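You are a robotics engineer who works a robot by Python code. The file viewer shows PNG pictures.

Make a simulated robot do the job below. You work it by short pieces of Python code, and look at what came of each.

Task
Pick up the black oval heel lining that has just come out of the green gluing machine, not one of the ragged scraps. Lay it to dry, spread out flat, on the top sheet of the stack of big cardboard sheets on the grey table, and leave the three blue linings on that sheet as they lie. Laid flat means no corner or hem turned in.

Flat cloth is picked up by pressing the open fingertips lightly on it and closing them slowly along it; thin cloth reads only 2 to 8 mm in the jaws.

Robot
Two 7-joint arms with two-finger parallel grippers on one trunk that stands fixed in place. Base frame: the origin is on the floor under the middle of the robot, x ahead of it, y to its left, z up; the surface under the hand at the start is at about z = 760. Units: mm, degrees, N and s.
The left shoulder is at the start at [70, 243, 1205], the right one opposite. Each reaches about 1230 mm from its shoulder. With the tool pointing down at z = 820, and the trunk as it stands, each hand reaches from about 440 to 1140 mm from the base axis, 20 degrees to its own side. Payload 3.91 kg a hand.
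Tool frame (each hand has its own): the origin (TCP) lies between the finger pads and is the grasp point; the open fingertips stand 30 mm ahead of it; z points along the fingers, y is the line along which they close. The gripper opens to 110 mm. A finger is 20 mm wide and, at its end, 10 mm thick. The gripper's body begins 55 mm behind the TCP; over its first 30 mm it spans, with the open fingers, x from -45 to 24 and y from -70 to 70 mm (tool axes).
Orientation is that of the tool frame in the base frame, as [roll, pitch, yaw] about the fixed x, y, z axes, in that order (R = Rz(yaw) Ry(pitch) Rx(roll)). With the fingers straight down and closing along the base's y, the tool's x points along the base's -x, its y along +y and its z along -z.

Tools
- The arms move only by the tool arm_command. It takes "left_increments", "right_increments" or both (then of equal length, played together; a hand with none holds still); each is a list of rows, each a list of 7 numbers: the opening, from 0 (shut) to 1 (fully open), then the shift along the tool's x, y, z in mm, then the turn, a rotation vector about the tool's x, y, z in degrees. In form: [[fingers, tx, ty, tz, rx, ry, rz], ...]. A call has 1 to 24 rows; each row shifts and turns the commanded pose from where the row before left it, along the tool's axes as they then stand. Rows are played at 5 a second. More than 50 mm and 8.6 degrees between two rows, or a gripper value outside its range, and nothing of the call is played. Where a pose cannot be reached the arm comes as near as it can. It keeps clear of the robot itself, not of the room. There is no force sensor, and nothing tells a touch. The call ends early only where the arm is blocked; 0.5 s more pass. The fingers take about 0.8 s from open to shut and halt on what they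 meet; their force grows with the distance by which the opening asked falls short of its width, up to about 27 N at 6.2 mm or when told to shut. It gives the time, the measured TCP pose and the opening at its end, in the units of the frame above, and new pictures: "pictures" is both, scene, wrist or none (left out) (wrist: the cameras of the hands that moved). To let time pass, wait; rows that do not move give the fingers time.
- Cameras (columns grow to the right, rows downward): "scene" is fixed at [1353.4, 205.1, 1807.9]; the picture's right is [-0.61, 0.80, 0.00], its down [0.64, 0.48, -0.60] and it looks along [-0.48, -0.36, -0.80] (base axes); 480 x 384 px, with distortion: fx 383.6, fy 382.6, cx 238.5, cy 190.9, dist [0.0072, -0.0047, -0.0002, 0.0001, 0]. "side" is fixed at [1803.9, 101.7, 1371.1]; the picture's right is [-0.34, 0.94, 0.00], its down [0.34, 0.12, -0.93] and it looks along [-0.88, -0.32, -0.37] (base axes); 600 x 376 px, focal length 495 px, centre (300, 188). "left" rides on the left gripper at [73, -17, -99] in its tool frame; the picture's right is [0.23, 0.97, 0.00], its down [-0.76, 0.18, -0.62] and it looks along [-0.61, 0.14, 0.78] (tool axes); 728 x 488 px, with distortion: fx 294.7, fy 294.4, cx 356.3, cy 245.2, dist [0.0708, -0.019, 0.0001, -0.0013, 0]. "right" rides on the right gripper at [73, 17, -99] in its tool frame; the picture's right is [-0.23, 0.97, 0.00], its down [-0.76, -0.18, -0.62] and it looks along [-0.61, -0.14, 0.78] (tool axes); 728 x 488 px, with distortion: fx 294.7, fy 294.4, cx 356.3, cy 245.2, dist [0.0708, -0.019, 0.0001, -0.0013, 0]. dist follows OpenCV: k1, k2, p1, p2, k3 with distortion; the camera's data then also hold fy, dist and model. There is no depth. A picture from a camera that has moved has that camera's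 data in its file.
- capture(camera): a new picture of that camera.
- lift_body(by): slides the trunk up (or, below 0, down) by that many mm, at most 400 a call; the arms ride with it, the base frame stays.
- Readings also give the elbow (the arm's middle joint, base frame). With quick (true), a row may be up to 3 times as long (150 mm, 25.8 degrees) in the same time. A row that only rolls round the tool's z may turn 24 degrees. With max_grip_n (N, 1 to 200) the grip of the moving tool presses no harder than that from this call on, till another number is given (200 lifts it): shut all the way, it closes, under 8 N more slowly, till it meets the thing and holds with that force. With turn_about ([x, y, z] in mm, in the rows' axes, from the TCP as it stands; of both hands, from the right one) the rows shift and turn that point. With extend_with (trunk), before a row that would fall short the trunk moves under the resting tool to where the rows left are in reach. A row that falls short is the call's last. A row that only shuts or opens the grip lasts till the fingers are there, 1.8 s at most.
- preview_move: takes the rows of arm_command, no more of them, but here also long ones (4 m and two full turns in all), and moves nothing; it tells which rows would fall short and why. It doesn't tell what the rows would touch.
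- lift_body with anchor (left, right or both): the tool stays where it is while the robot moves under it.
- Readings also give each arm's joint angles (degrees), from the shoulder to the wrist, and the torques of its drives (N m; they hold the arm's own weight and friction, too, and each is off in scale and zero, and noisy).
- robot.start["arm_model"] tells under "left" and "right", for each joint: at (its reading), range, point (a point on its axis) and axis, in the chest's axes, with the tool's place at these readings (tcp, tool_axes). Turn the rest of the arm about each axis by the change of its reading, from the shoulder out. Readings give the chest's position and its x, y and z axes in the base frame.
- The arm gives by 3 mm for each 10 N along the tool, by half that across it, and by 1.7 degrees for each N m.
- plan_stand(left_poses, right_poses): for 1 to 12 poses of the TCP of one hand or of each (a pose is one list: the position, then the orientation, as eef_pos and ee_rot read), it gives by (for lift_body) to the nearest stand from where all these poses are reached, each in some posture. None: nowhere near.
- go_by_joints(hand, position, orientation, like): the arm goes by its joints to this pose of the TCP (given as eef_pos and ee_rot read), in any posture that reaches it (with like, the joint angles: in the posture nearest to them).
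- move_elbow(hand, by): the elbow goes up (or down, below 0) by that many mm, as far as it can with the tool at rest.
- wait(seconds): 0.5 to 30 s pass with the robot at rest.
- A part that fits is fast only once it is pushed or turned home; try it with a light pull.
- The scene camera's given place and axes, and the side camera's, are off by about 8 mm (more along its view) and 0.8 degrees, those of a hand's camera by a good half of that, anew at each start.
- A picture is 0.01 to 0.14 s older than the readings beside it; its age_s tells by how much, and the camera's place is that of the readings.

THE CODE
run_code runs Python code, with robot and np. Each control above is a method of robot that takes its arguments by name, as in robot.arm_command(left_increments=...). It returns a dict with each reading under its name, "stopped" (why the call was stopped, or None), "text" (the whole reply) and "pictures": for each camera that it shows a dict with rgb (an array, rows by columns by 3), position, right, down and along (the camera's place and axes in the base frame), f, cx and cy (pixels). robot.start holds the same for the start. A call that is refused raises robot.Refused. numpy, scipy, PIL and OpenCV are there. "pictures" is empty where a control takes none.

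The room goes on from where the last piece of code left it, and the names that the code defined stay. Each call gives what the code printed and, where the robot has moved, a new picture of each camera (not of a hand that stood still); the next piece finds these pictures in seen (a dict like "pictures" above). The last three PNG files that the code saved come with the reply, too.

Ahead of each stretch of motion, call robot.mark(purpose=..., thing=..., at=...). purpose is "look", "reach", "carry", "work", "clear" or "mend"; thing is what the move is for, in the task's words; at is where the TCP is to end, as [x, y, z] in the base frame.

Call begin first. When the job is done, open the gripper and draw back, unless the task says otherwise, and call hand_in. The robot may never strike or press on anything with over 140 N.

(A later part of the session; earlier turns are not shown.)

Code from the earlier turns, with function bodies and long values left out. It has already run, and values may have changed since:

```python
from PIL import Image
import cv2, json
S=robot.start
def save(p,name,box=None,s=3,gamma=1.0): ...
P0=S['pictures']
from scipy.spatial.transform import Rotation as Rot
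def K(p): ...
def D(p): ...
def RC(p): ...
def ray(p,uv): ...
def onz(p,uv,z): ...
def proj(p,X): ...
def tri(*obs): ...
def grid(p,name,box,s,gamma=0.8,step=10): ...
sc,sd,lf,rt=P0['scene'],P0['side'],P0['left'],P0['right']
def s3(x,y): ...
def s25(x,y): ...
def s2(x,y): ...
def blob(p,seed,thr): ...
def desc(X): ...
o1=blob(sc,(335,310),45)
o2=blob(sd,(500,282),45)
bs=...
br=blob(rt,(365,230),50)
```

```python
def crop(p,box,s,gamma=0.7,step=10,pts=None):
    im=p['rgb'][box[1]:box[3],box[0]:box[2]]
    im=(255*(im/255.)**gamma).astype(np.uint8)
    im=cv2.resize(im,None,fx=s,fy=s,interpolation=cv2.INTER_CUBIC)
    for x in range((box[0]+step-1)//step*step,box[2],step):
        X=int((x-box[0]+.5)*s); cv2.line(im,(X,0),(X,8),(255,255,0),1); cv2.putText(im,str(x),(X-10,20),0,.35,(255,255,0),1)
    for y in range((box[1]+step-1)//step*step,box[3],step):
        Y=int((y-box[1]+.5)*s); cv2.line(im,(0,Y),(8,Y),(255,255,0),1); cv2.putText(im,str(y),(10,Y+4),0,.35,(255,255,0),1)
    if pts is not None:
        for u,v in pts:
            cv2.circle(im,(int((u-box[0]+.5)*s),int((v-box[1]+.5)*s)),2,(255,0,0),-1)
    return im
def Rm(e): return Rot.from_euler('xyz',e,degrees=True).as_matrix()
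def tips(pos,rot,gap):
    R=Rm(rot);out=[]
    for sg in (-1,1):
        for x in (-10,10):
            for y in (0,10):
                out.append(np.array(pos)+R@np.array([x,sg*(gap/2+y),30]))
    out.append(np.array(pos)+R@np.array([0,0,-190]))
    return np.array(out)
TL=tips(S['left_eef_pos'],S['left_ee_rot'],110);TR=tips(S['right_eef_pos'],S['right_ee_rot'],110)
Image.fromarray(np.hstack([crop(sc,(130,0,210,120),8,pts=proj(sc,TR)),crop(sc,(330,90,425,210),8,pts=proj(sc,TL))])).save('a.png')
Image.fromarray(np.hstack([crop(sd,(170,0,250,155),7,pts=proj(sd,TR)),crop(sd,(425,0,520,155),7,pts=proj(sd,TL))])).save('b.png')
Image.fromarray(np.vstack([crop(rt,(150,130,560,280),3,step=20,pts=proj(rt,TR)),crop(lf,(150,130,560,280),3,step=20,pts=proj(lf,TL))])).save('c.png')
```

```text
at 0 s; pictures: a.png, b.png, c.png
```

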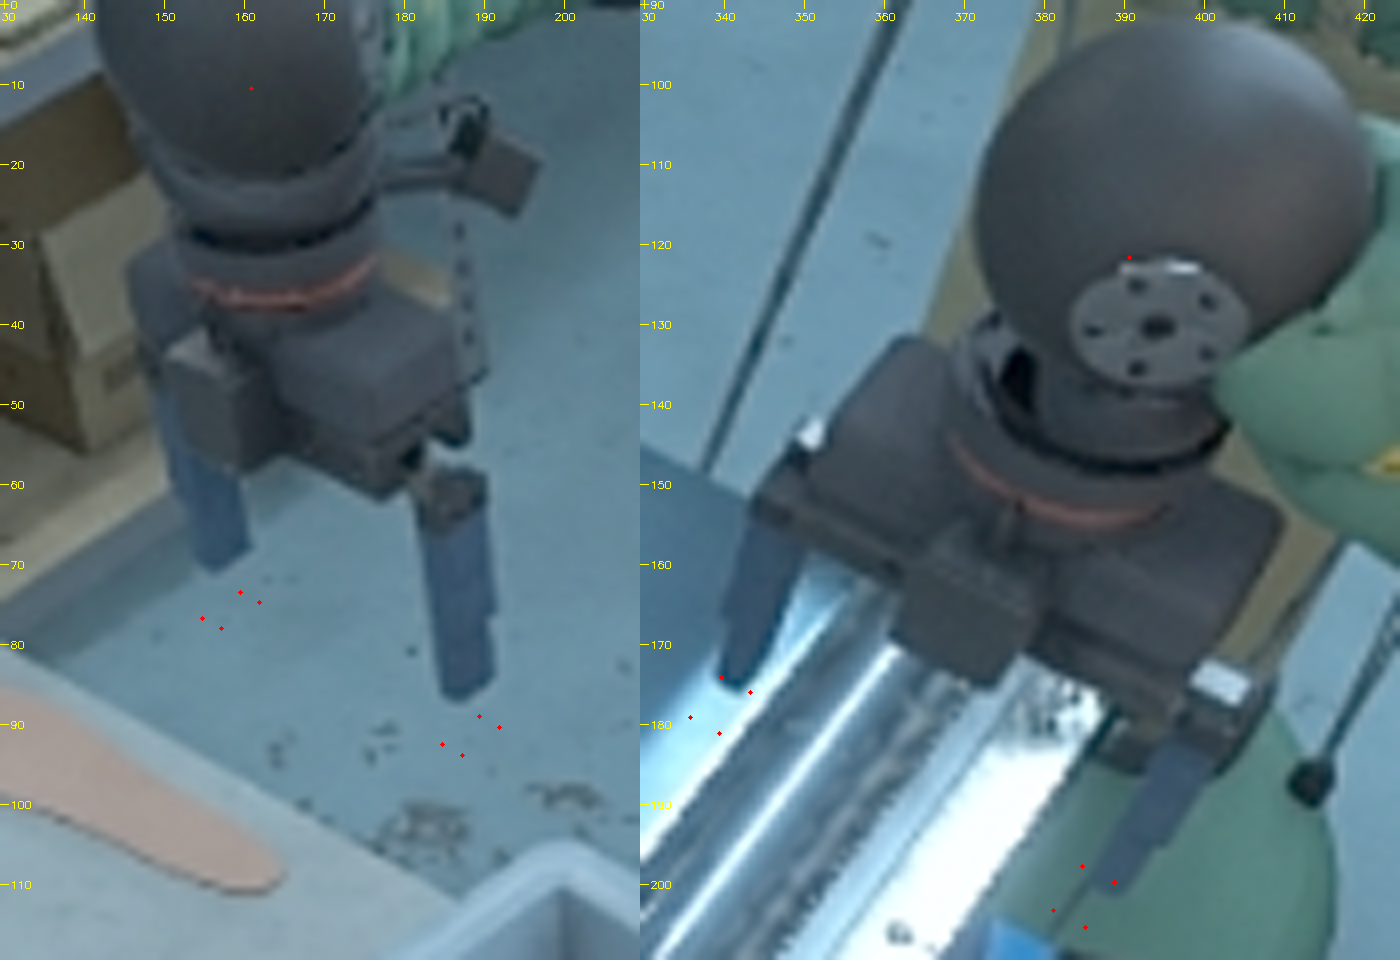

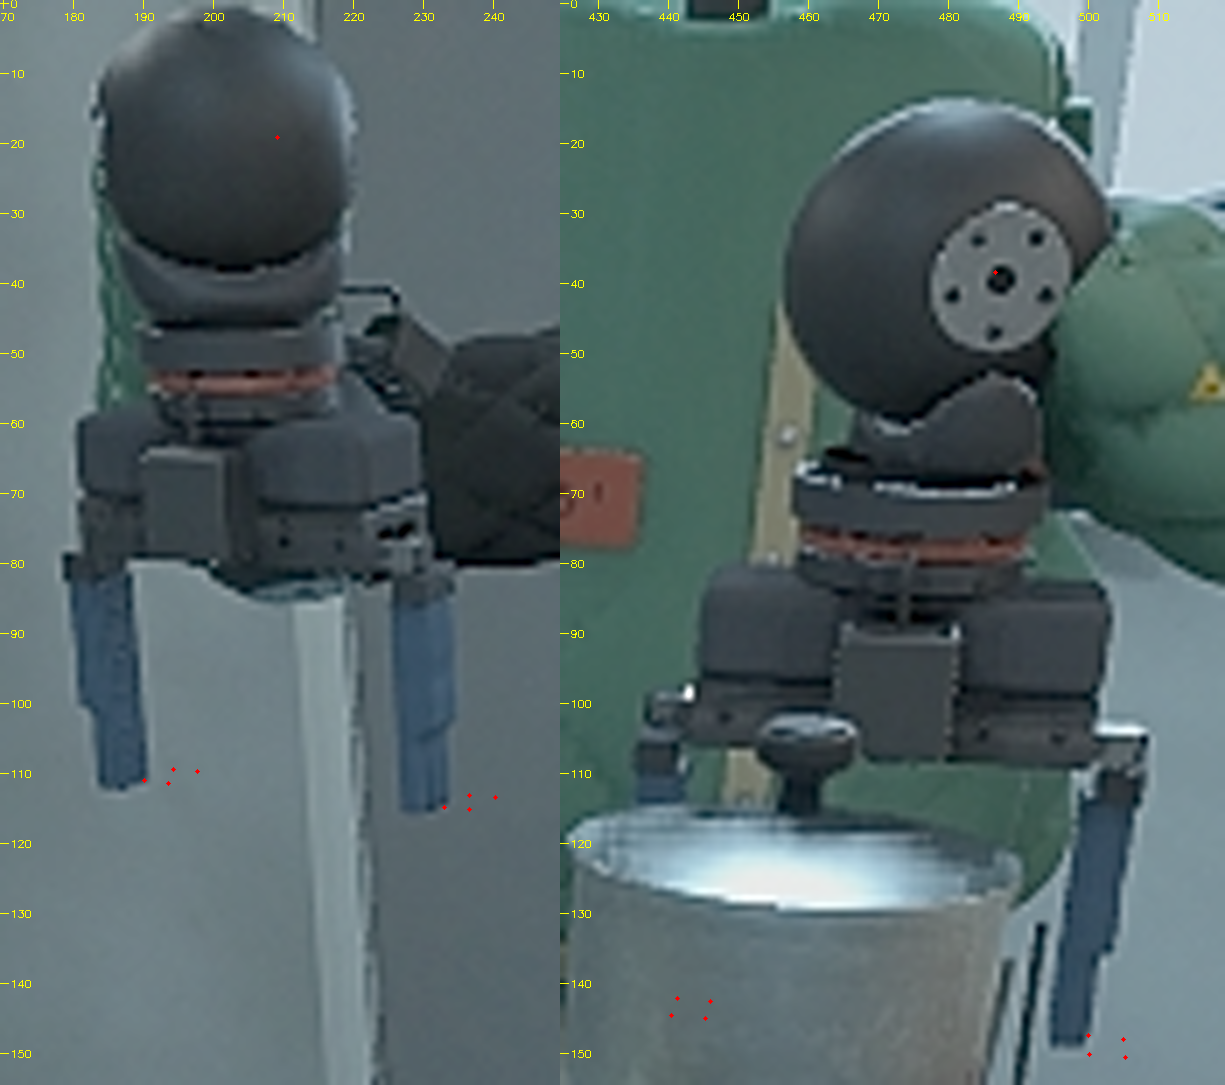

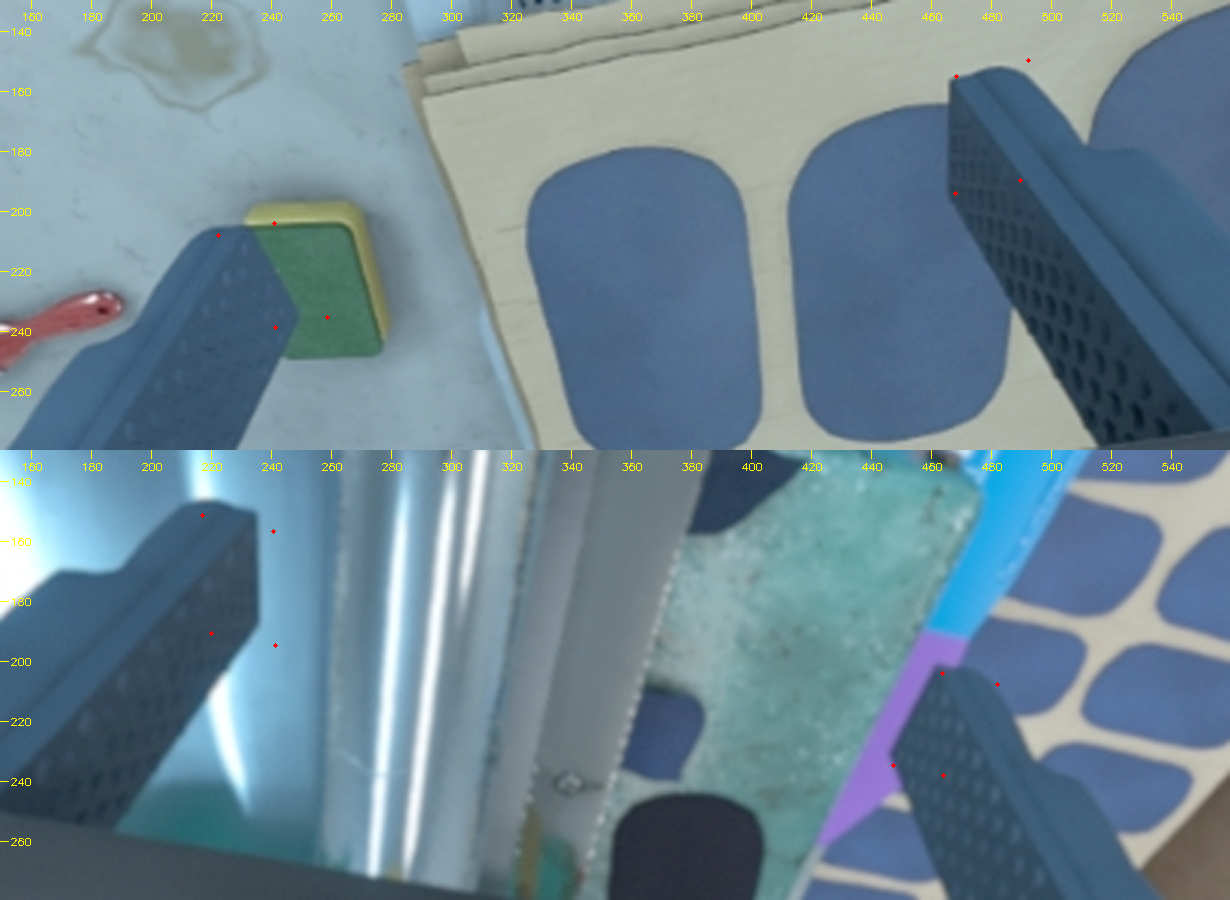

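```python
from scipy.optimize import least_squares
from scipy.spatial import cKDTree
def adj(p,d):
    q=dict(p); R=RC(p)
    q['position']=np.array(p['position'])+d[:3]@R
    R2=Rot.from_rotvec(np.radians(d[3:])).as_matrix().T@R
    q['right'],q['down'],q['along']=R2
    return q
def T(pos,rot,v): return np.array(pos)+np.array(v,float)@Rm(rot).T
Lp=(S['left_eef_pos'],S['left_ee_rot']);Rp=(S['right_eef_pos'],S['right_ee_rot'])
# known: (cam name, picture, pose, tool point (y widened by delta), pixel, sigma)
known=[('scene',sc,Rp,(0,-60,30),(157.3,68.6),.6),('scene',sc,Rp,(0,60,30),(187.9,85),.6),
('scene',sc,Lp,(0,-60,30),(342.5,172.6),.7),('scene',sc,Lp,(0,60,30),(389.5,197.5),.7),('scene',sc,Lp,(0,0,-190),(396.2,113.8),1.5),
('side',sd,Rp,(0,-60,30),(186.9,111.4),.5),('side',sd,Rp,(0,60,30),(230.2,114.6),.5),('side',sd,Lp,(0,60,30),(497,147.7),.5),
('side',sd,Rp,(0,0,-190),(202.1,19.5),1),('side',sd,Lp,(0,0,-190),(480.5,36.6),1.),
('right',rt,Rp,(10,55,30),(466,155.7),1.5),('right',rt,Rp,(-10,55,30),(465.7,194.5),1.5),('right',rt,Rp,(10,-55,30),(234,205.5),1.5),('right',rt,Rp,(-10,-55,30),(249,235),1.5),
('left',lf,Lp,(10,-55,30),(235.3,150.5),1.5),('left',lf,Lp,(-10,-55,30),(235.7,187),1.5),('left',lf,Lp,(10,55,30),(461,201.5),1.5),('left',lf,Lp,(-10,55,30),(446.3,230.5),1.5)]
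free={
'knob':[('scene',sc,(327,286.3)),('side',sd,(503.7,167.3))],
'potknob':[('scene',sc,(307.3,229.5)),('side',sd,(459.8,104.5))],
'purple1':[('scene',sc,(356.5,370)),('side',sd,(561.5,368.5))],
'purple2':[('scene',sc,(378,314.5)),('side',sd,(540.5,314))],
'c1':[('scene',sc,s3(108,657)),('side',sd,s25(78,742))],
'c2':[('scene',sc,s3(413,933)),('side',sd,s25(597,877))],
'c3':[('scene',sc,s3(752,598)),('side',sd,s25(818,581)),('right',rt,(670.5,82))],
'c4':[('scene',sc,s3(443,406)),('side',sd,s25(430,519)),('right',rt,(291,162))],
'sdend':[('scene',sc,(409,279)),('side',sd,(547,278)),('left',lf,s2(1032,194))],
'screw':[('scene',sc,(362,206.3)),('left',lf,s2(748,217))],
'grey':[('scene',sc,s3(648,941)),('side',sd,s25(861,904))],
'grey2':[('scene',sc,s3(583,893)),('side',sd,s25(753,881))],
}
o3=blob(lf,(380,268),40); o3=o3[o3[:,1]<278]
curves=[('zo',('scene',sc,o1[~((o1[:,0]<336)&(o1[:,1]<297))]),('side',sd,o2)),('zo',('left',lf,o3),('side',sd,o2))]
for a,b in bs: curves.append(('zs',('scene',sc,a),('side',sd,b)))
curves.append(('zs',('right',rt,br),('side',sd,bs[0][1])))
b3=blob(rt,(570,160),50); b3=b3[(b3[:,1]<175)|((b3[:,0]>585)&(b3[:,1]<215))]
curves.append(('zs',('right',rt,b3),('scene',sc,bs[2][0])))
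cams=['scene','side','left','right']
def sdist(A,B):
    i=cKDTree(B).query(A)[1]; n=len(B); t=B[(i+6)%n]-B[(i-6)%n]; t/=np.linalg.norm(t,axis=1,keepdims=True)+1e-9
    return (A-B[i])[:,0]*t[:,1]-(A-B[i])[:,1]*t[:,0]
def BA(verbose=True):
    names=list(free)
    x0=np.r_[np.zeros(24),1.5,880,845,np.concatenate([tri(*[(p,uv) for c,p,uv in free[n]])[0] for n in names])]
    def res(x,lab=None):
        d={c:x[6*i:6*i+6] for i,c in enumerate(cams)}; r=[]
        for c in cams:
            sg=np.array([6,6,10,.6,.6,.6]) if c in('scene','side') else np.array([3,3,4,.4,.4,.4])
            r.append(d[c]/sg)
        r.append([(x[24]-1)/1.5]); Z={'zo':x[25],'zs':x[26]}
        for c,p,ps,v,uv,sg in known:
            v=np.array(v,float); v[1]+=np.sign(v[1])*x[24]*(abs(v[1])>50)
            e=proj(adj(p,d[c]),T(*ps,v))[0]-uv; r.append(e/sg)
            if lab: print(c,v.round(0),e.round(1))
        for j,n in enumerate(names):
            X=x[27+3*j:30+3*j]
            for c,p,uv in free[n]:
                e=proj(adj(p,d[c]),X)[0]-uv; r.append(e/(0.8 if c in('scene','side') else 1.3))
                if lab: print(n,X.round(1),c,e.round(1))
            if n in('grey','grey2','purple1','purple2'): r.append([(X[2]-762)/5])
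        for z,(c1,p1,u1),(c2,p2,u2) in curves:
            A=onz(adj(p1,d[c1]),u1[np.linspace(0,len(u1)-1,24).astype(int)],Z[z])[:,:2];B=onz(adj(p2,d[c2]),u2,Z[z])[:,:2]
            e=sdist(A,B); r.append(e/3)
            if lab: print(z,c1,c2,np.sqrt((e**2).mean()).round(1))
        return np.concatenate(r)
    o=least_squares(res,x0,loss='soft_l1',diff_step=None,x_scale=1.,max_nfev=60)
    if verbose: res(o.x,True)
    cov=np.linalg.inv(o.jac.T@o.jac)
    print(o.x[:24].reshape(4,6).round(2),o.x[24:27].round(1),np.sqrt(np.diag(cov))[24:27].round(1))
    return {c:o.x[6*i:6*i+6] for i,c in enumerate(cams)},o.x[25],o.x[26]
np.set_printoptions(suppress=True,linewidth=150)
CAL,zo,zs=BA()
SC,SD,LF,RT=[adj(P0[c],CAL[c]) for c in cams]
print(desc(onz(SC,o1,zo)),desc(onz(SD,o2,zo)))
for a,b in bs: print(desc(onz(SC,a,zs)),desc(onz(SD,b,zs)))
```

```text
scene [  0. -37.  30.] [ 3.5 11.3]
scene [ 0. 37. 30.] [-7.9  5.1]
scene [  0. -37.  30.] [11.9 18.4]
scene [ 0. 37. 30.] [-5.1  9.6]
scene [   0.    0. -190.] [ 7.4 12.8]
side [  0. -37.  30.] [8.6 2.1]
side [ 0. 37. 30.] [-7.3  1.3]
side [ 0. 37. 30.] [2.4 4.3]
side [   0.    0. -190.] [ 0.4 -2.4]
side [   0.    0. -190.] [14.9 -0.2]
right [10. 32. 30.] [ -6.1 -17.5]
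right [-10.  32.  30.] [ 0.4 11.9]
right [ 10. -32.  30.] [-1.8 -1.1]
right [-10. -32.  30.] [16.9 20.8]
left [ 10. -32.  30.] [  2.4 -51.7]
left [-10. -32.  30.] [-43.9  -0.5]
left [10. 32. 30.] [ 2.  50.6]
left [-10.  32.  30.] [-35.   63.2]
knob [1001.   135.3 1123.1] scene [-0.6 -0.4]
knob [1001.   135.3 1123.1] side [0.6 0.1]
potknob [ 973.2   62.7 1205.8] scene [-0.6 -0.4]
potknob [ 973.2   62.7 1205.8] side [0.6 0.2]
purple1 [962.9 277.6 763.1] scene [0.2 0.2]
purple1 [962.9 277.6 763.1] side [-0.2  0. ]
purple2 [802.9 258.8 762.2] scene [-0.2 -0.1]
purple2 [802.9 258.8 762.2] side [0.2 0. ]
c1 [1190.  -639.1  845.8] scene [-0.6 -0.2]
c1 [1190.  -639.1  845.8] side [0.3 0.2]
c2 [1198.7 -214.2  848.2] scene [-0.4 -0.2]
c2 [1198.7 -214.2  848.2] side [0.3 0.1]
c3 [ 818.7 -254.7  865.5] scene [-27.5   0. ]
c3 [ 818.7 -254.7  865.5] side [-29.3   0.8]
c3 [ 818.7 -254.7  865.5] right [ 1.  -0.7]
c4 [ 784.7 -602.7  864.7] scene [-0.3  5.3]
c4 [ 784.7 -602.7  864.7] side [ 0.2 -0.5]
c4 [ 784.7 -602.7  864.7] right [-0.3 -0.1]
sdend [651.  285.6 763.5] scene [ 1.  -0.9]
sdend [651.  285.6 763.5] side [ 0.6 -0. ]
sdend [651.  285.6 763.5] left [-35.9  -0.3]
screw [ 710.4  106.3 1021.9] scene [6. 0.]
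screw [ 710.4  106.3 1021.9] left [-0.3 -0.1]
grey [1065.2  -79.8  759.4] scene [0.5 1. ]
grey [1065.2  -79.8  759.4] side [-0.5 -0.4]
grey2 [1066.8 -158.6  758.3] scene [-0.5  0. ]
grey2 [1066.8 -158.6  758.3] side [ 0.3 -0.2]
zo scene side 0.5
zo left side 105.5
zs scene side 1.4
zs scene side 0.7
zs scene side 0.8
zs right side 15.9
zs right scene 76.8
[[ -6.03  -1.71  58.63   1.08   0.47  -0.77]
 [  0.3   -9.07  55.37   0.24   0.19   0.1 ]
 [-25.2  -15.24  83.96  -0.07  22.47 -15.35]
 [  4.97  -9.69  61.88   0.96  -3.3    2.76]] [-23.1 886.4 851.1] [3.3 2.7 3.2]
[917.2 162.  124.2  73.3   8.6] [917.7 161.5 124.6  74.3   9.7]
[ 896.2 -556.4  207.2  110.9   -1.6] [ 897.6 -556.2  208.   110.    -2.5]
[ 904.8 -430.1  205.4  108.9   -0.9] [ 905.2 -430.5  207.5  109.4   -1.9]
[ 891.3 -298.9  205.9  107.6   -0.4] [ 890.1 -298.8  208.3  108.6   -0.5]
at 0 s; pictures: none, as the robot has not moved
```

```python
Image.fromarray(crop(lf,(300,180,480,320),6,pts=o3)).save('a.png')
Image.fromarray(crop(rt,(300,100,640,320),4,pts=np.r_[br,b3])).save('b.png')
print(o3.min(0),o3.max(0),b3.min(0),b3.max(0))
```

```text
[ 41.125 169.625] [502.375 277.875] [372.625  -0.375] [727.375 214.875]
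at 0 s; pictures: a.png, b.png
```

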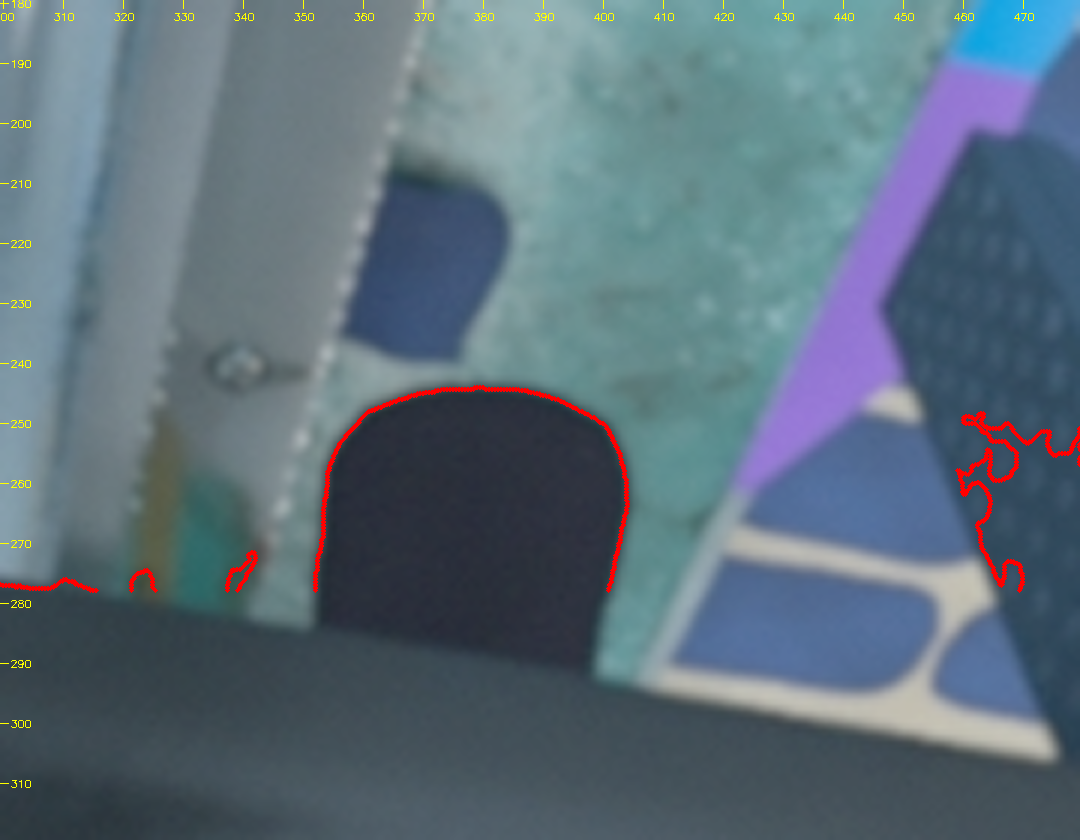

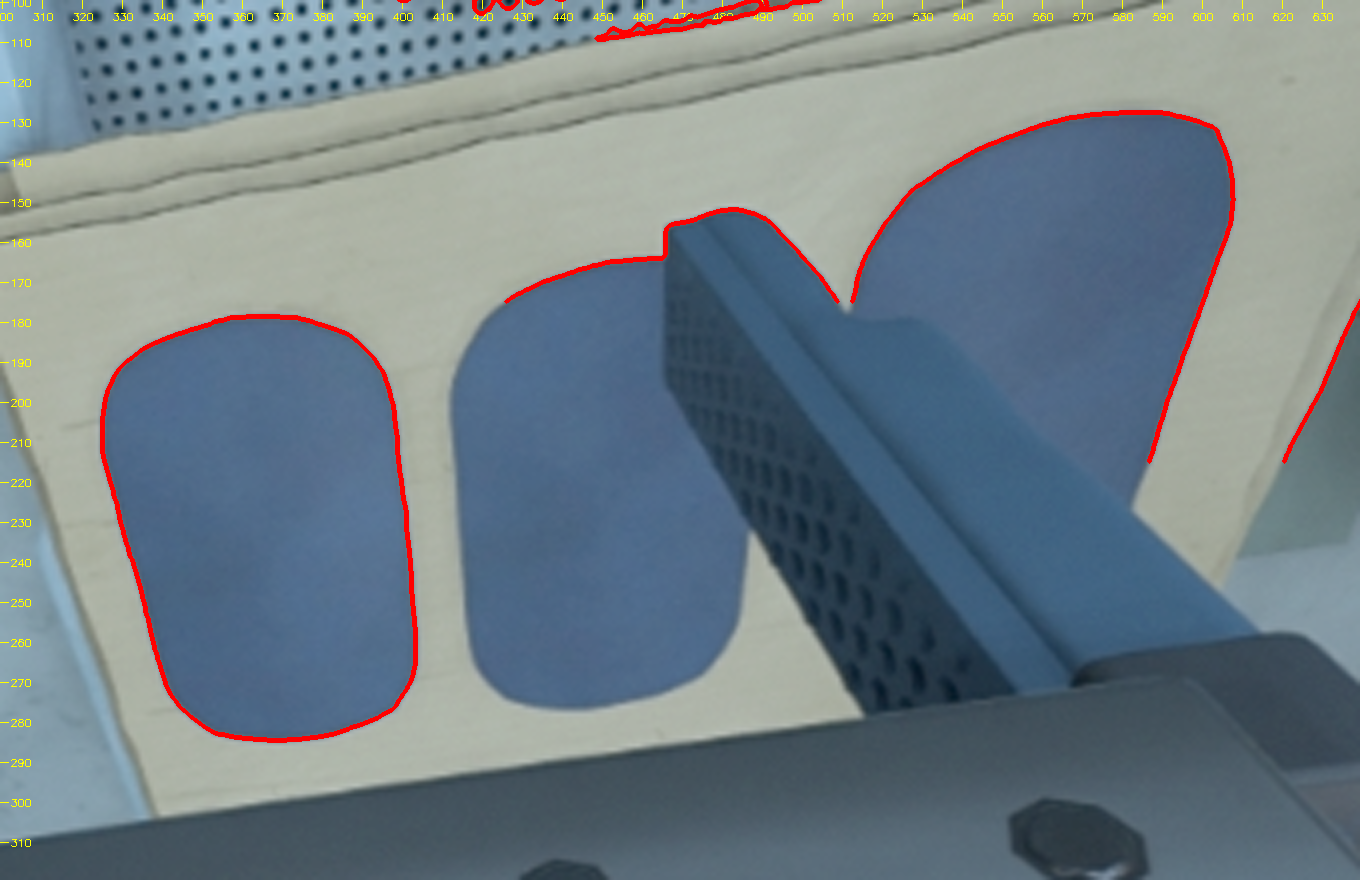

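```python
o3=o3[(o3[:,0]>350)&(o3[:,0]<410)]
b3=b3[(b3[:,0]>512)&(b3[:,0]<610)&(b3[:,1]>124)]
curves[1]=('zo',('left',lf,o3),('side',sd,o2))
curves[-1]=('zs',('right',rt,b3),('scene',sc,bs[2][0]))
CAL,zo,zs=BA()
SC,SD,LF,RT=[adj(P0[c],CAL[c]) for c in cams]
print(desc(onz(SC,o1,zo)),desc(onz(SD,o2,zo)))
for a,b in bs: print(desc(onz(SC,a,zs)),desc(onz(SD,b,zs)))
```

```text
scene [  0. -61.  30.] [-0.1  0.4]
scene [ 0. 61. 30.] [0.3 0.2]
scene [  0. -61.  30.] [-0.3  0.1]
scene [ 0. 61. 30.] [0.1 0. ]
scene [   0.    0. -190.] [-0.2  0.7]
side [  0. -61.  30.] [-0.  -0.3]
side [ 0. 61. 30.] [ 0.2 -0. ]
side [ 0. 61. 30.] [-0.1 -0. ]
side [   0.    0. -190.] [-0.6 -0.2]
side [   0.    0. -190.] [-0.9  0.5]
right [10. 56. 30.] [-0.  -0.5]
right [-10.  56.  30.] [-0.1  0.2]
right [ 10. -56.  30.] [-1.3 -0.7]
right [-10. -56.  30.] [2.  1.5]
left [ 10. -56.  30.] [-0.2 -0.2]
left [-10. -56.  30.] [0.8 2. ]
left [10. 56. 30.] [ 1.2 -1.7]
left [-10.  56.  30.] [-0.4  0.4]
knob [1030.5  160.8 1124.4] scene [-0. -0.]
knob [1030.5  160.8 1124.4] side [0. 0.]
potknob [ 999.9   86.7 1209.1] scene [-0. -0.]
potknob [ 999.9   86.7 1209.1] side [0. 0.]
purple1 [1005.4  304.9  762.3] scene [ 0. -0.]
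purple1 [1005.4  304.9  762.3] side [0. 0.]
purple2 [845.6 286.4 761.7] scene [-0.2 -0.2]
purple2 [845.6 286.4 761.7] side [0.2 0. ]
c1 [1230.1 -623.3  852.2] scene [0.2 0.1]
c1 [1230.1 -623.3  852.2] side [-0.1 -0.1]
c2 [1240.2 -195.6  851.6] scene [-0. -0.]
c2 [1240.2 -195.6  851.6] side [0. 0.]
c3 [ 803.6 -178.5  852.6] scene [-2. -0.]
c3 [ 803.6 -178.5  852.6] side [0.3 0.1]
c3 [ 803.6 -178.5  852.6] right [ 0.2 -0.3]
c4 [ 792.9 -608.   851.2] scene [ 1.5 -0.1]
c4 [ 792.9 -608.   851.2] side [-1.5 -0. ]
c4 [ 792.9 -608.   851.2] right [ 0.4 -0.1]
sdend [703.2 311.8 768. ] scene [-0.1  0.1]
sdend [703.2 311.8 768. ] side [ 0.2 -0.2]
sdend [703.2 311.8 768. ] left [-0.2 -0.2]
screw [710.4 114.7 966.6] scene [-0. -0.]
screw [710.4 114.7 966.6] left [0. 0.]
grey [1107.6  -58.2  760.8] scene [0.7 0.7]
grey [1107.6  -58.2  760.8] side [-0.5 -0.3]
grey2 [1109.4 -137.6  760.6] scene [-0.3 -0.1]
grey2 [1109.4 -137.6  760.6] side [ 0.2 -0. ]
zo scene side 0.5
zo left side 0.7
zs scene side 0.6
zs scene side 0.6
zs scene side 0.5
zs right side 0.7
zs right scene 0.5
[[ 1.96  4.4  21.56 -0.41 -0.19 -0.05]
 [ 2.59 -2.28  3.3  -0.09  0.53  0.5 ]
 [ 3.05  2.29 -0.12 -0.07 -0.48 -0.27]
 [ 2.41 -0.67  1.52 -0.04  0.08 -0.13]] [  0.9 885.3 854.9] [0.5 1.1 1.1]
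[954.8 187.9 124.6  74.5   8.6] [954.9 187.9 125.2  75.5   9.4]
[ 935.8 -536.2  206.   111.4   -3.3] [ 935.8 -536.7  207.5  111.2   -3.6]
[ 944.7 -409.3  204.6  109.6   -2.4] [ 944.9 -409.7  207.   110.5   -2.7]
[ 931.6 -276.7  204.8  108.2   -1.4] [ 931.3 -276.5  207.5  109.6   -1.2]
at 0 s; pictures: none, as the robot has not moved
```

```python
print('pivot',tri((SC,(305.5,310)),(SD,(486.5,228.5))))
print('tower top front +y',tri((SC,(298,300)),(SD,(480,197))))
print('tower top rear +y',onz(SC,(327,260),1088), tri((SC,(327,260)),(SD,(482,178))))
print('tower top rear -y',tri((SC,s3(752,634)),(SD,s25(918,408))))
print('tower top front -y',tri((SC,s3(657,742)),(SD,s25(875,460))))
print('ledge',tri((SC,(340,346)),(SD,(533,309))),tri((SC,(391.5,258)),(SD,(522,236)),(LF,s2(950,283))))
print('switch knob',tri((SC,s3(768,680)),(SD,s25(969,395))))
for z in (950,966,980):
    print(z,'plate edge sc',onz(SC,[(331,268),(349,242),(372,204),s3(1165,535)],z).round(0).tolist(),'lf',onz(LF,[(345,270),(369,185),s2(795,190),s2(848,0)],z).round(0).tolist())
for z in (950,1000,1030):
    print(z,'tray sc',onz(SC,[s3(985,432),s3(790,655)],z).round(0).tolist(),'lf',onz(LF,[s2(150,0),s2(280,395)],z).round(0).tolist())
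for z in (980,1000,1020,1040):
    print(z,'roller sc',onz(SC,[s3(1075,490),s3(945,670),s3(1120,520),s3(985,700)],z).round(0).tolist(),'lf',onz(LF,[s2(530,0),s2(515,520),s2(700,0),s2(640,480)],z).round(0).tolist())
print('pot rim',desc(onz(SC,[(272.5,246),(300,221),(326.5,247),(301,269),(280,228),(320,229),(320,262),(280,261)],1182)),desc(onz(SD,[(425.5,119),(490,123)],1182)))
print('blue scrap',onz(SC,[(338.5,262),(348,269),(341,281),(329,272)],886).round(0))
def ortho(p,z,xr,yr,s=3):
    xs=np.arange(xr[0],xr[1],1/s);ys=np.arange(yr[0],yr[1],1/s)
    X,Y=np.meshgrid(xs,ys,indexing='ij')
    Pn=np.c_[X.ravel(),Y.ravel(),np.full(X.size,z)]
    Xc=(Pn-p['position'])@RC(p).T; x=Xc[:,0]/Xc[:,2];y=Xc[:,1]/Xc[:,2];k=D(p);r2=x*x+y*y;f=1+k[0]*r2+k[1]*r2*r2
    u=p['f']*(x*f+2*k[2]*x*y+k[3]*(r2+2*x*x))+p['cx'];v=p.get('fy',p['f'])*(y*f+k[2]*(r2+2*y*y)+2*k[3]*x*y)+p['cy']
    u[(r2>3.5)|(Xc[:,2]<0)]=-9
    im=cv2.remap(p['rgb'],u.reshape(X.shape).astype(np.float32),v.reshape(X.shape).astype(np.float32),cv2.INTER_CUBIC)
    im=(255*(im/255.)**.75).astype(np.uint8)
    for x in range(int(np.ceil(xr[0]/20))*20,xr[1],20):
        r=int((x-xr[0])*s);cv2.line(im,(0,r),(8,r),(255,255,0),1);cv2.putText(im,str(x),(10,r+4),0,.35,(255,255,0),1)
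    for y in range(int(np.ceil(yr[0]/20))*20,yr[1],20):
        c=int((y-yr[0])*s);cv2.line(im,(c,0),(c,8),(255,255,0),1);cv2.putText(im,str(y),(c-12,20),0,.35,(255,255,0),1)
    return im
Image.fromarray(np.hstack([ortho(q,zo,(720,1060),(80,280),2.5) for q in (SC,SD,LF)])).save('a.png')
Image.fromarray(np.hstack([ortho(q,zs,(760,1280),(-660,-140),1.4) for q in (SC,SD)])).save('b.png')
```

```text
pivot (array([1056.3,  147. , 1031.8]), [0.9, 0.9])
tower top front +y (array([1070. ,  130.4, 1087.8]), [1.3, 1.3])
tower top rear +y [[ 964.69885645  131.18004215 1088.        ]] (array([ 960.7,  132.7, 1079.9]), [2.3, 2.3])
tower top rear -y (array([ 961.6,  -61.6, 1085.6]), [0.3, 0.3])
tower top front -y (array([1072.1,  -63.7, 1084.6]), [2.8, 2.8])
ledge (array([1022.1,  239.9,  881.6]), [0.3, 0.3]) (array([740.4, 240. , 877.7]), [2.8, 2.5, 1.9])
switch knob (array([ 999.6,  -20.2, 1111.6]), [0.2, 0.2])
950 plate edge sc [[902.0, 135.0, 950.0], [814.0, 136.0, 950.0], [675.0, 131.0, 950.0], [567.0, 127.0, 950.0]] lf [[891.0, 129.0, 950.0], [779.0, 129.0, 950.0], [701.0, 131.0, 950.0], [646.0, 131.0, 950.0]]
966 plate edge sc [[911.0, 137.0, 966.0], [824.0, 137.0, 966.0], [688.0, 132.0, 966.0], [582.0, 128.0, 966.0]] lf [[876.0, 127.0, 966.0], [771.0, 127.0, 966.0], [698.0, 129.0, 966.0], [647.0, 128.0, 966.0]]
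980 plate edge sc [[918.0, 138.0, 980.0], [833.0, 138.0, 980.0], [699.0, 133.0, 980.0], [595.0, 130.0, 980.0]] lf [[863.0, 125.0, 980.0], [764.0, 125.0, 980.0], [696.0, 127.0, 980.0], [647.0, 126.0, 980.0]]
950 tray sc [[553.0, -71.0, 950.0], [885.0, -73.0, 950.0]] lf [[699.0, -85.0, 950.0], [843.0, -78.0, 950.0]]
1000 tray sc [[600.0, -54.0, 1000.0], [913.0, -57.0, 1000.0]] lf [[690.0, -50.0, 1000.0], [806.0, -44.0, 1000.0]]
1030 tray sc [[629.0, -45.0, 1030.0], [929.0, -47.0, 1030.0]] lf [[685.0, -29.0, 1030.0], [783.0, -24.0, 1030.0]]
980 roller sc [[596.0, 41.0, 980.0], [837.0, 46.0, 980.0], [603.0, 90.0, 980.0], [842.0, 87.0, 980.0]] lf [[668.0, 39.0, 980.0], [870.0, 37.0, 980.0], [657.0, 86.0, 980.0], [830.0, 94.0, 980.0]]
1000 roller sc [[614.0, 45.0, 1000.0], [849.0, 50.0, 1000.0], [622.0, 93.0, 1000.0], [854.0, 89.0, 1000.0]] lf [[667.0, 44.0, 1000.0], [850.0, 42.0, 1000.0], [656.0, 86.0, 1000.0], [815.0, 93.0, 1000.0]]
1020 roller sc [[633.0, 49.0, 1020.0], [862.0, 54.0, 1020.0], [640.0, 96.0, 1020.0], [866.0, 92.0, 1020.0]] lf [[666.0, 48.0, 1020.0], [831.0, 47.0, 1020.0], [656.0, 87.0, 1020.0], [799.0, 93.0, 1020.0]]
1040 roller sc [[651.0, 53.0, 1040.0], [874.0, 58.0, 1040.0], [658.0, 98.0, 1040.0], [879.0, 95.0, 1040.0]] lf [[665.0, 53.0, 1040.0], [812.0, 52.0, 1040.0], [656.0, 87.0, 1040.0], [783.0, 93.0, 1040.0]]
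pot rim [1016.9   87.2   91.5   88.7   14.1] [995.6  85.5  97.5   0.  -87.5]
blue scrap [[842. 137. 886.]
 [845. 166. 886.]
 [884. 167. 886.]
 [881. 132. 886.]]
at 0 s; pictures: a.png, b.png
```

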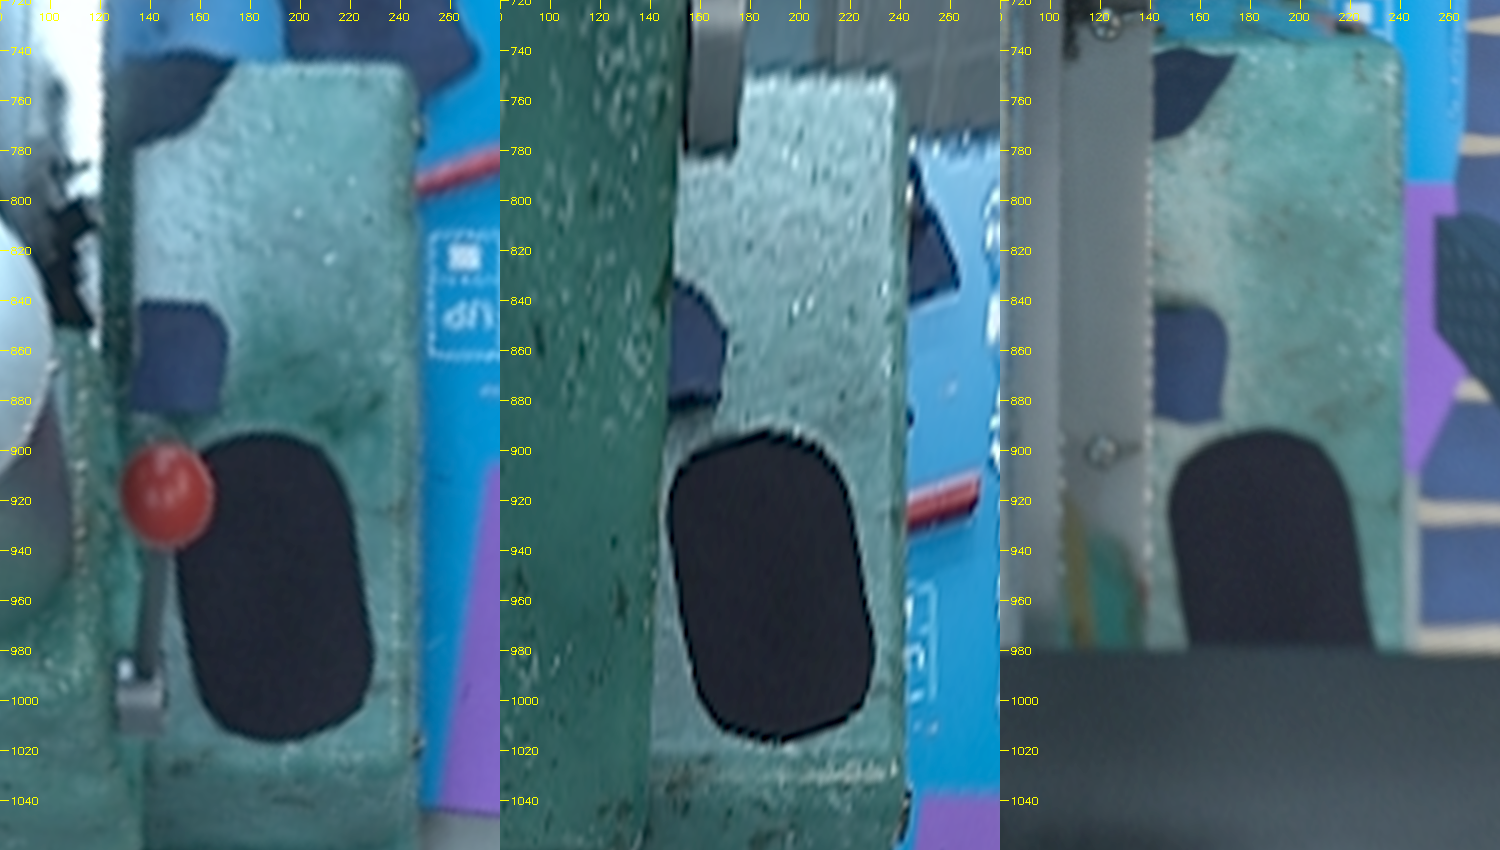

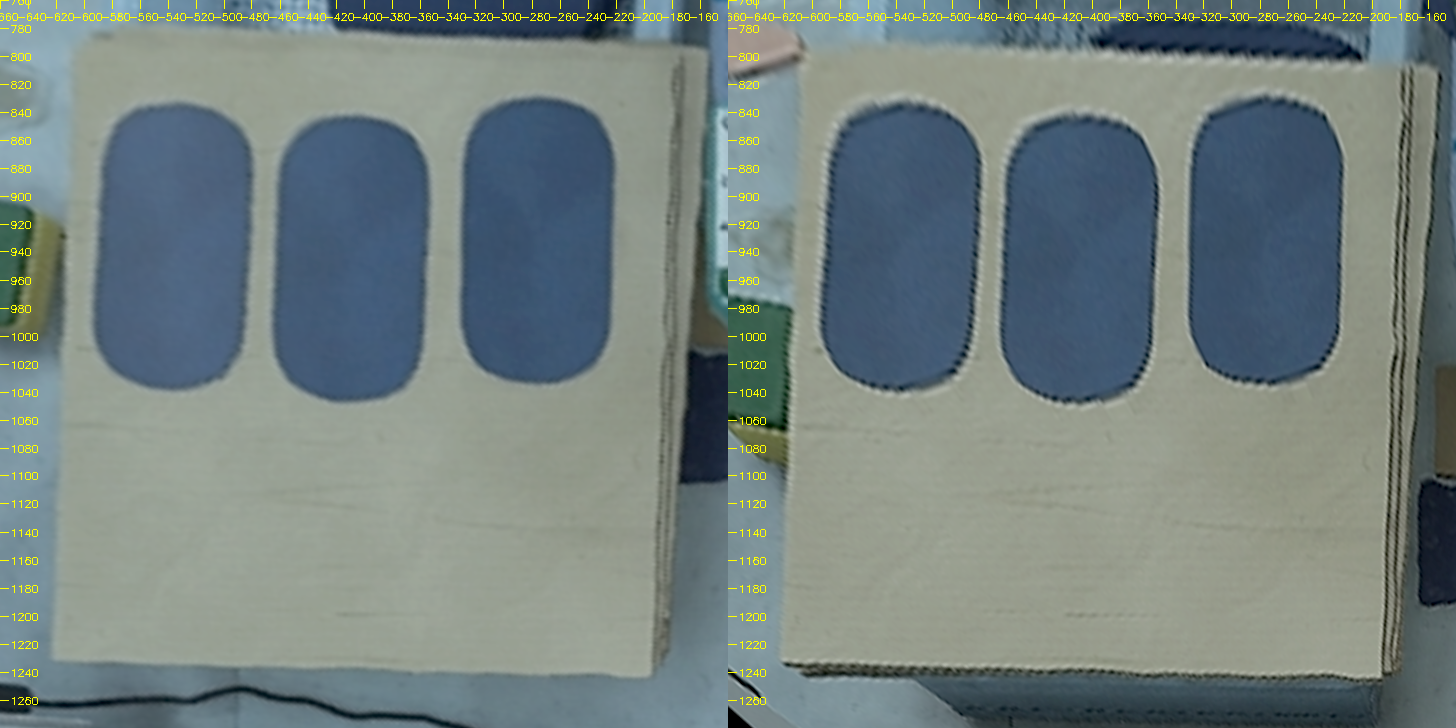

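```python
from scipy.interpolate import CubicSpline, PchipInterpolator
from scipy.spatial.transform import Slerp
def Rtool(yaw,lean=0,side=0):
    # yaw: heading of tool x; lean: top of the tool toward tool +x
    a=np.radians(yaw); x=np.array([np.cos(a),np.sin(a),0]); z=np.array([0,0,-1.]); y=np.cross(z,x)
    return np.c_[x,y,z]@Rot.from_euler('y',-lean,degrees=True).as_matrix()@Rot.from_euler('x',side,degrees=True).as_matrix()
def eul(R): return Rot.from_matrix(R).as_euler('xyz',degrees=True).round(2).tolist()
CMD={h:(np.array(S[h+'_eef_pos'],float),Rm(S[h+'_ee_rot'])) for h in('left','right')}
def rows(h,poses):
    p,R=CMD[h];out=[]
    for q,Q,g in poses:
        out.append([float(g)]+(R.T@(q-p)).tolist()+Rot.from_matrix(R.T@Q).as_rotvec(degrees=True).tolist());p,R=np.array(q,float),Q
    return out
def ease(n,ramp=.25):
    t=(np.arange(n)+.5)/n; v=np.minimum(1,np.minimum(t,1-t)/ramp+.1); return np.cumsum(v)/v.sum()
def path(W,n,ramp=.25):
    # W rows: x,y,z,yaw,lean,opening
    W=np.array(W,float); s=np.r_[0,np.cumsum(np.linalg.norm(np.diff(W[:,:3],axis=0),axis=1))]
    f=PchipInterpolator(s,W); ss=np.linspace(0,s[-1],400); L=np.r_[0,np.cumsum(np.linalg.norm(np.diff(f(ss)[:,:3],axis=0),axis=1))]
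    V=f(np.interp(ease(n,ramp)*L[-1],L,ss))
    return [(v[:3],Rtool(v[3],v[4]),min(1,max(0,v[5]))) for v in V]
def boxd(P,lo,hi): return np.linalg.norm(np.maximum(0,np.maximum(np.array(lo)-P,P-np.array(hi))),axis=1)
def cyld(P,c,r,z0,z1): return np.hypot(np.maximum(0,np.linalg.norm(P[:,:2]-c,axis=1)-r),np.maximum(0,np.maximum(z0-P[:,2],P[:,2]-z1)))
def segd(P,a,b):
    a=np.array(a,float);b=np.array(b,float);t=np.clip((P-a)@(b-a)/((b-a)@(b-a)),0,1);return np.linalg.norm(P-a-t[:,None]*(b-a),axis=1)
def obst(P):
    return {'tower':boxd(P,(957,-66,760),(1076,134,1090)),'pot':cyld(P,(1000,86),49,1088,1215),'knob':np.linalg.norm(P-(1030.5,161,1124.4),axis=1)-17,
     'lever':segd(P,(1056,147,1032),(1030,161,1124))-10,'rollers':boxd(P,(560,-80,760),(960,105,1025)),'plate':boxd(P,(560,100,760),(960,137,985)),'switch':np.linalg.norm(P-(1000,-20,1100),axis=1)-25}
def bx(x,y,z): return np.array(np.meshgrid(*[np.linspace(a,b,max(2,int((b-a)/8)+1)) for a,b in(x,y,z)])).reshape(3,-1).T
def clear(p,R,g,elbow=None,hang=0):
    w=g*55
    G=np.r_[bx((-10,10),(w,w+16),(-55,30)),bx((-10,10),(-w-16,-w),(-55,30)),bx((-27,27),(-72,72),(-115,-55)),bx((-46,0),(-22,22),(-100,-55)),bx((50,100),(-5,42),(-135,-80))]
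    if hang: G=np.r_[G,bx((-40,40),(-10,50),(30,30+hang))]
    P=p+G@R.T; r=np.zeros(len(P))
    C=p+np.array([[0,0,-125],[0,0,-145],[0,0,-190]])@R.T; P=np.r_[P,C]; r=np.r_[r,42,42,50]
    if elbow is not None:
        t=np.linspace(0,1,25)[:,None]; P=np.r_[P,C[-1]+t*(np.array(elbow)-C[-1])]; r=np.r_[r,np.interp(t[:,0],[0,.15,.4,1],[48,48,62,68])]
    return {k:round(float((v-r).min())) for k,v in obst(P).items()}
u=np.array([np.cos(np.radians(9)),np.sin(np.radians(9)),0]); OC=np.array([954.8,187.9,885.3])
tip=OC-u*23.5; Rg=Rtool(99,5); Pg=tip-Rg[:,2]*30
print('grasp',Pg,eul(Rg),clear(Pg,Rg,50/110,(598,-186,1086)))
WR=[(*CMD['right'][0],180,0,1),(785,-230,1130,150,1,.85),(825,40,1125,120,3,.65),(862,175,1095,104,5,.5),(900,196,1035,99,5,.455),(922,192,985,99,5,.455)]
pr=path(WR,24,.2)
pl=path([(*CMD['left'][0],180.1,0,1),(715,250,1108,180.1,0,1),(670,410,1110,180.1,0,1)],11,.3); pl+= [pl[-1]]*13
for q,Q,g in pr[8:]: print(q.round(0),clear(q,Q,g))
rr,rl=rows('right',pr),rows('left',pl)
print(np.linalg.norm(np.array(rr)[:,1:4],axis=1).max(),np.linalg.norm(np.array(rr)[:,4:],axis=1).max(),np.linalg.norm(np.array(rl)[:,1:4],axis=1).max())
pv=robot.preview_move(left_increments=rl,right_increments=rr); print(pv)
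# side-view bound of roller height
d=ray(SD,(418,161))[0]
for x in (600,700,800,900): print((SD['position']+d*(x-SD['position'][0])/d[0]).round(0))
```

```text
grasp [931.18029914 186.8062714  915.18584094] [180.0, 5.0, 99.0] {'tower': 16, 'pot': 33, 'knob': 45, 'lever': 49, 'rollers': 1, 'plate': 6, 'switch': 120}
[ 786. -223. 1130.] {'tower': 170, 'pot': 254, 'knob': 371, 'lever': 378, 'rollers': 113, 'plate': 289, 'switch': 207}
[ 792. -182. 1130.] {'tower': 141, 'pot': 218, 'knob': 334, 'lever': 341, 'rollers': 88, 'plate': 254, 'switch': 177}
[ 798. -141. 1129.] {'tower': 119, 'pot': 183, 'knob': 298, 'lever': 305, 'rollers': 75, 'plate': 221, 'switch': 151}
[ 803. -100. 1129.] {'tower': 106, 'pot': 150, 'knob': 263, 'lever': 270, 'rollers': 74, 'plate': 190, 'switch': 130}
[ 809.  -59. 1128.] {'tower': 99, 'pot': 118, 'knob': 230, 'lever': 236, 'rollers': 73, 'plate': 161, 'switch': 117}
[ 815.  -18. 1127.] {'tower': 92, 'pot': 90, 'knob': 199, 'lever': 205, 'rollers': 72, 'plate': 136, 'switch': 112}
[ 822.   23. 1126.] {'tower': 85, 'pot': 65, 'knob': 170, 'lever': 177, 'rollers': 70, 'plate': 118, 'switch': 116}
[ 830.   63. 1123.] {'tower': 77, 'pot': 47, 'knob': 144, 'lever': 151, 'rollers': 68, 'plate': 108, 'switch': 129}
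[ 838.  104. 1118.] {'tower': 70, 'pot': 42, 'knob': 121, 'lever': 127, 'rollers': 63, 'plate': 103, 'switch': 149}
[ 847.  143. 1109.] {'tower': 63, 'pot': 48, 'knob': 100, 'lever': 107, 'rollers': 57, 'plate': 94, 'switch': 164}
[ 864.  177. 1093.] {'tower': 63, 'pot': 57, 'knob': 79, 'lever': 86, 'rollers': 63, 'plate': 81, 'switch': 175}
[ 885.  192. 1062.] {'tower': 56, 'pot': 56, 'knob': 57, 'lever': 64, 'rollers': 68, 'plate': 59, 'switch': 171}
[ 902.  196. 1032.] {'tower': 37, 'pot': 52, 'knob': 44, 'lever': 51, 'rollers': 72, 'plate': 44, 'switch': 167}
[ 913.  195. 1008.] {'tower': 29, 'pot': 46, 'knob': 36, 'lever': 42, 'rollers': 63, 'plate': 40, 'switch': 165}
[919. 194. 993.] {'tower': 25, 'pot': 42, 'knob': 32, 'lever': 38, 'rollers': 52, 'plate': 38, 'switch': 163}
[922. 192. 985.] {'tower': 22, 'pot': 40, 'knob': 32, 'lever': 37, 'rollers': 47, 'plate': 36, 'switch': 161}
41.44919649374029 4.9139860019318595 37.703066886319654
{'stopped': None, 'text': 'every row is in reach', 'every row is in reach': '', 'pictures': {}}
[600.  -5. 981.]
[ 700.    4. 1013.]
[ 800.   13. 1046.]
[ 900.   22. 1079.]
at 0 s; pictures: scene, side
```

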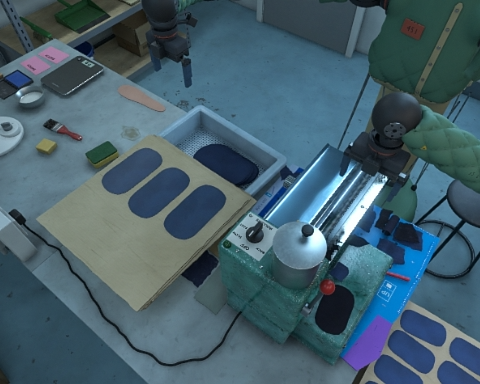

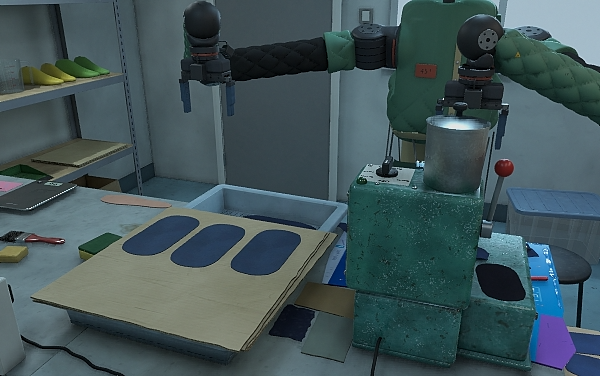

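```python
LOG=[]
def show(r,hs=('right',)):
    for h in hs:
        print(h,'pos',r[h+'_eef_pos'],'rot',r[h+'_ee_rot'],'gap',r[h+'_finger_gap'],'elbow',r[h+'_elbow']); print('   q',r[h+'_joint angles'],'tau',r[h+'_joint torques'],'err',(np.array(r[h+'_eef_pos'])-CMD[h][0]).round(1))
    print('stopped',r['stopped'],'t',r['clock'],'chest',r['chest position'])
def go(right=None,left=None,**kw):
    a={}
    if right: a['right_increments']=rows('right',right)
    if left: a['left_increments']=rows('left',left)
    r=robot.arm_command(**a,**kw)
    for h,ps in(('right',right),('left',left)):
        if ps: CMD[h]=(np.array(ps[-1][0],float),ps[-1][1])
    LOG.append(r); show(r,[h for h,ps in(('right',right),('left',left)) if ps]); return r
robot.mark(purpose='reach',thing='black oval heel lining',at=Pg.round(0).tolist())
r1=go(pr,pl)
print(r1['text'])
```

```text
right pos [922.5, 194.1, 987.5] rot [179.7, 5.2, 99.3] gap 50.1 elbow [610.8, -195.9, 1182.2]
   q [86.4, -1.0, -86.6, 56.8, -98.8, 94.1, -41.7] tau [53.69, -2.19, 10.42, 0.36, 0.44, -0.63, 0.36] err [0.5 2.1 2.5]
left pos [668.1, 412.1, 1112.9] rot [-179.9, -0.1, -179.9] gap 110.0 elbow [294.7, 736.7, 1197.8]
   q [83.1, 69.0, -70.5, 115.8, 92.9, -102.7, 46.7] tau [30.54, 12.95, 15.07, -6.73, 0.5, 1.11, 0.25] err [-1.9  2.1  2.9]
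stopped None t 6.2 chest [12.9, 5.3, 1212.8]
clock: 6.2
left_eef_pos: [668.1, 412.1, 1112.9]
left_ee_rot: [-179.9, -0.1, -179.9]
left_finger_gap: 110.0
left_joint angles: [83.1, 69.0, -70.5, 115.8, 92.9, -102.7, 46.7]
left_joint torques: [30.54, 12.95, 15.07, -6.73, 0.5, 1.11, 0.25]
left_elbow: [294.7, 736.7, 1197.8]
right_eef_pos: [922.5, 194.1, 987.5]
right_ee_rot: [179.7, 5.2, 99.3]
right_finger_gap: 50.1
right_joint angles: [86.4, -1.0, -86.6, 56.8, -98.8, 94.1, -41.7]
right_joint torques: [53.69, -2.19, 10.42, 0.36, 0.44, -0.63, 0.36]
right_elbow: [610.8, -195.9, 1182.2]
left joints allow a turn about the tool's z of: [210.0, -120.0]
right joints allow a turn about the tool's z of: [220.0, -120.0]
trunk travel left (down, up): [-650.0, 290.0]
chest position: [12.9, 5.3, 1212.8]
chest axes: [[0.9999, -0.0001, -0.0102], [0.0, 1.0, -0.0047], [0.0102, 0.0047, 0.9999]]
at 6 s; pictures: scene, right, left, side
```

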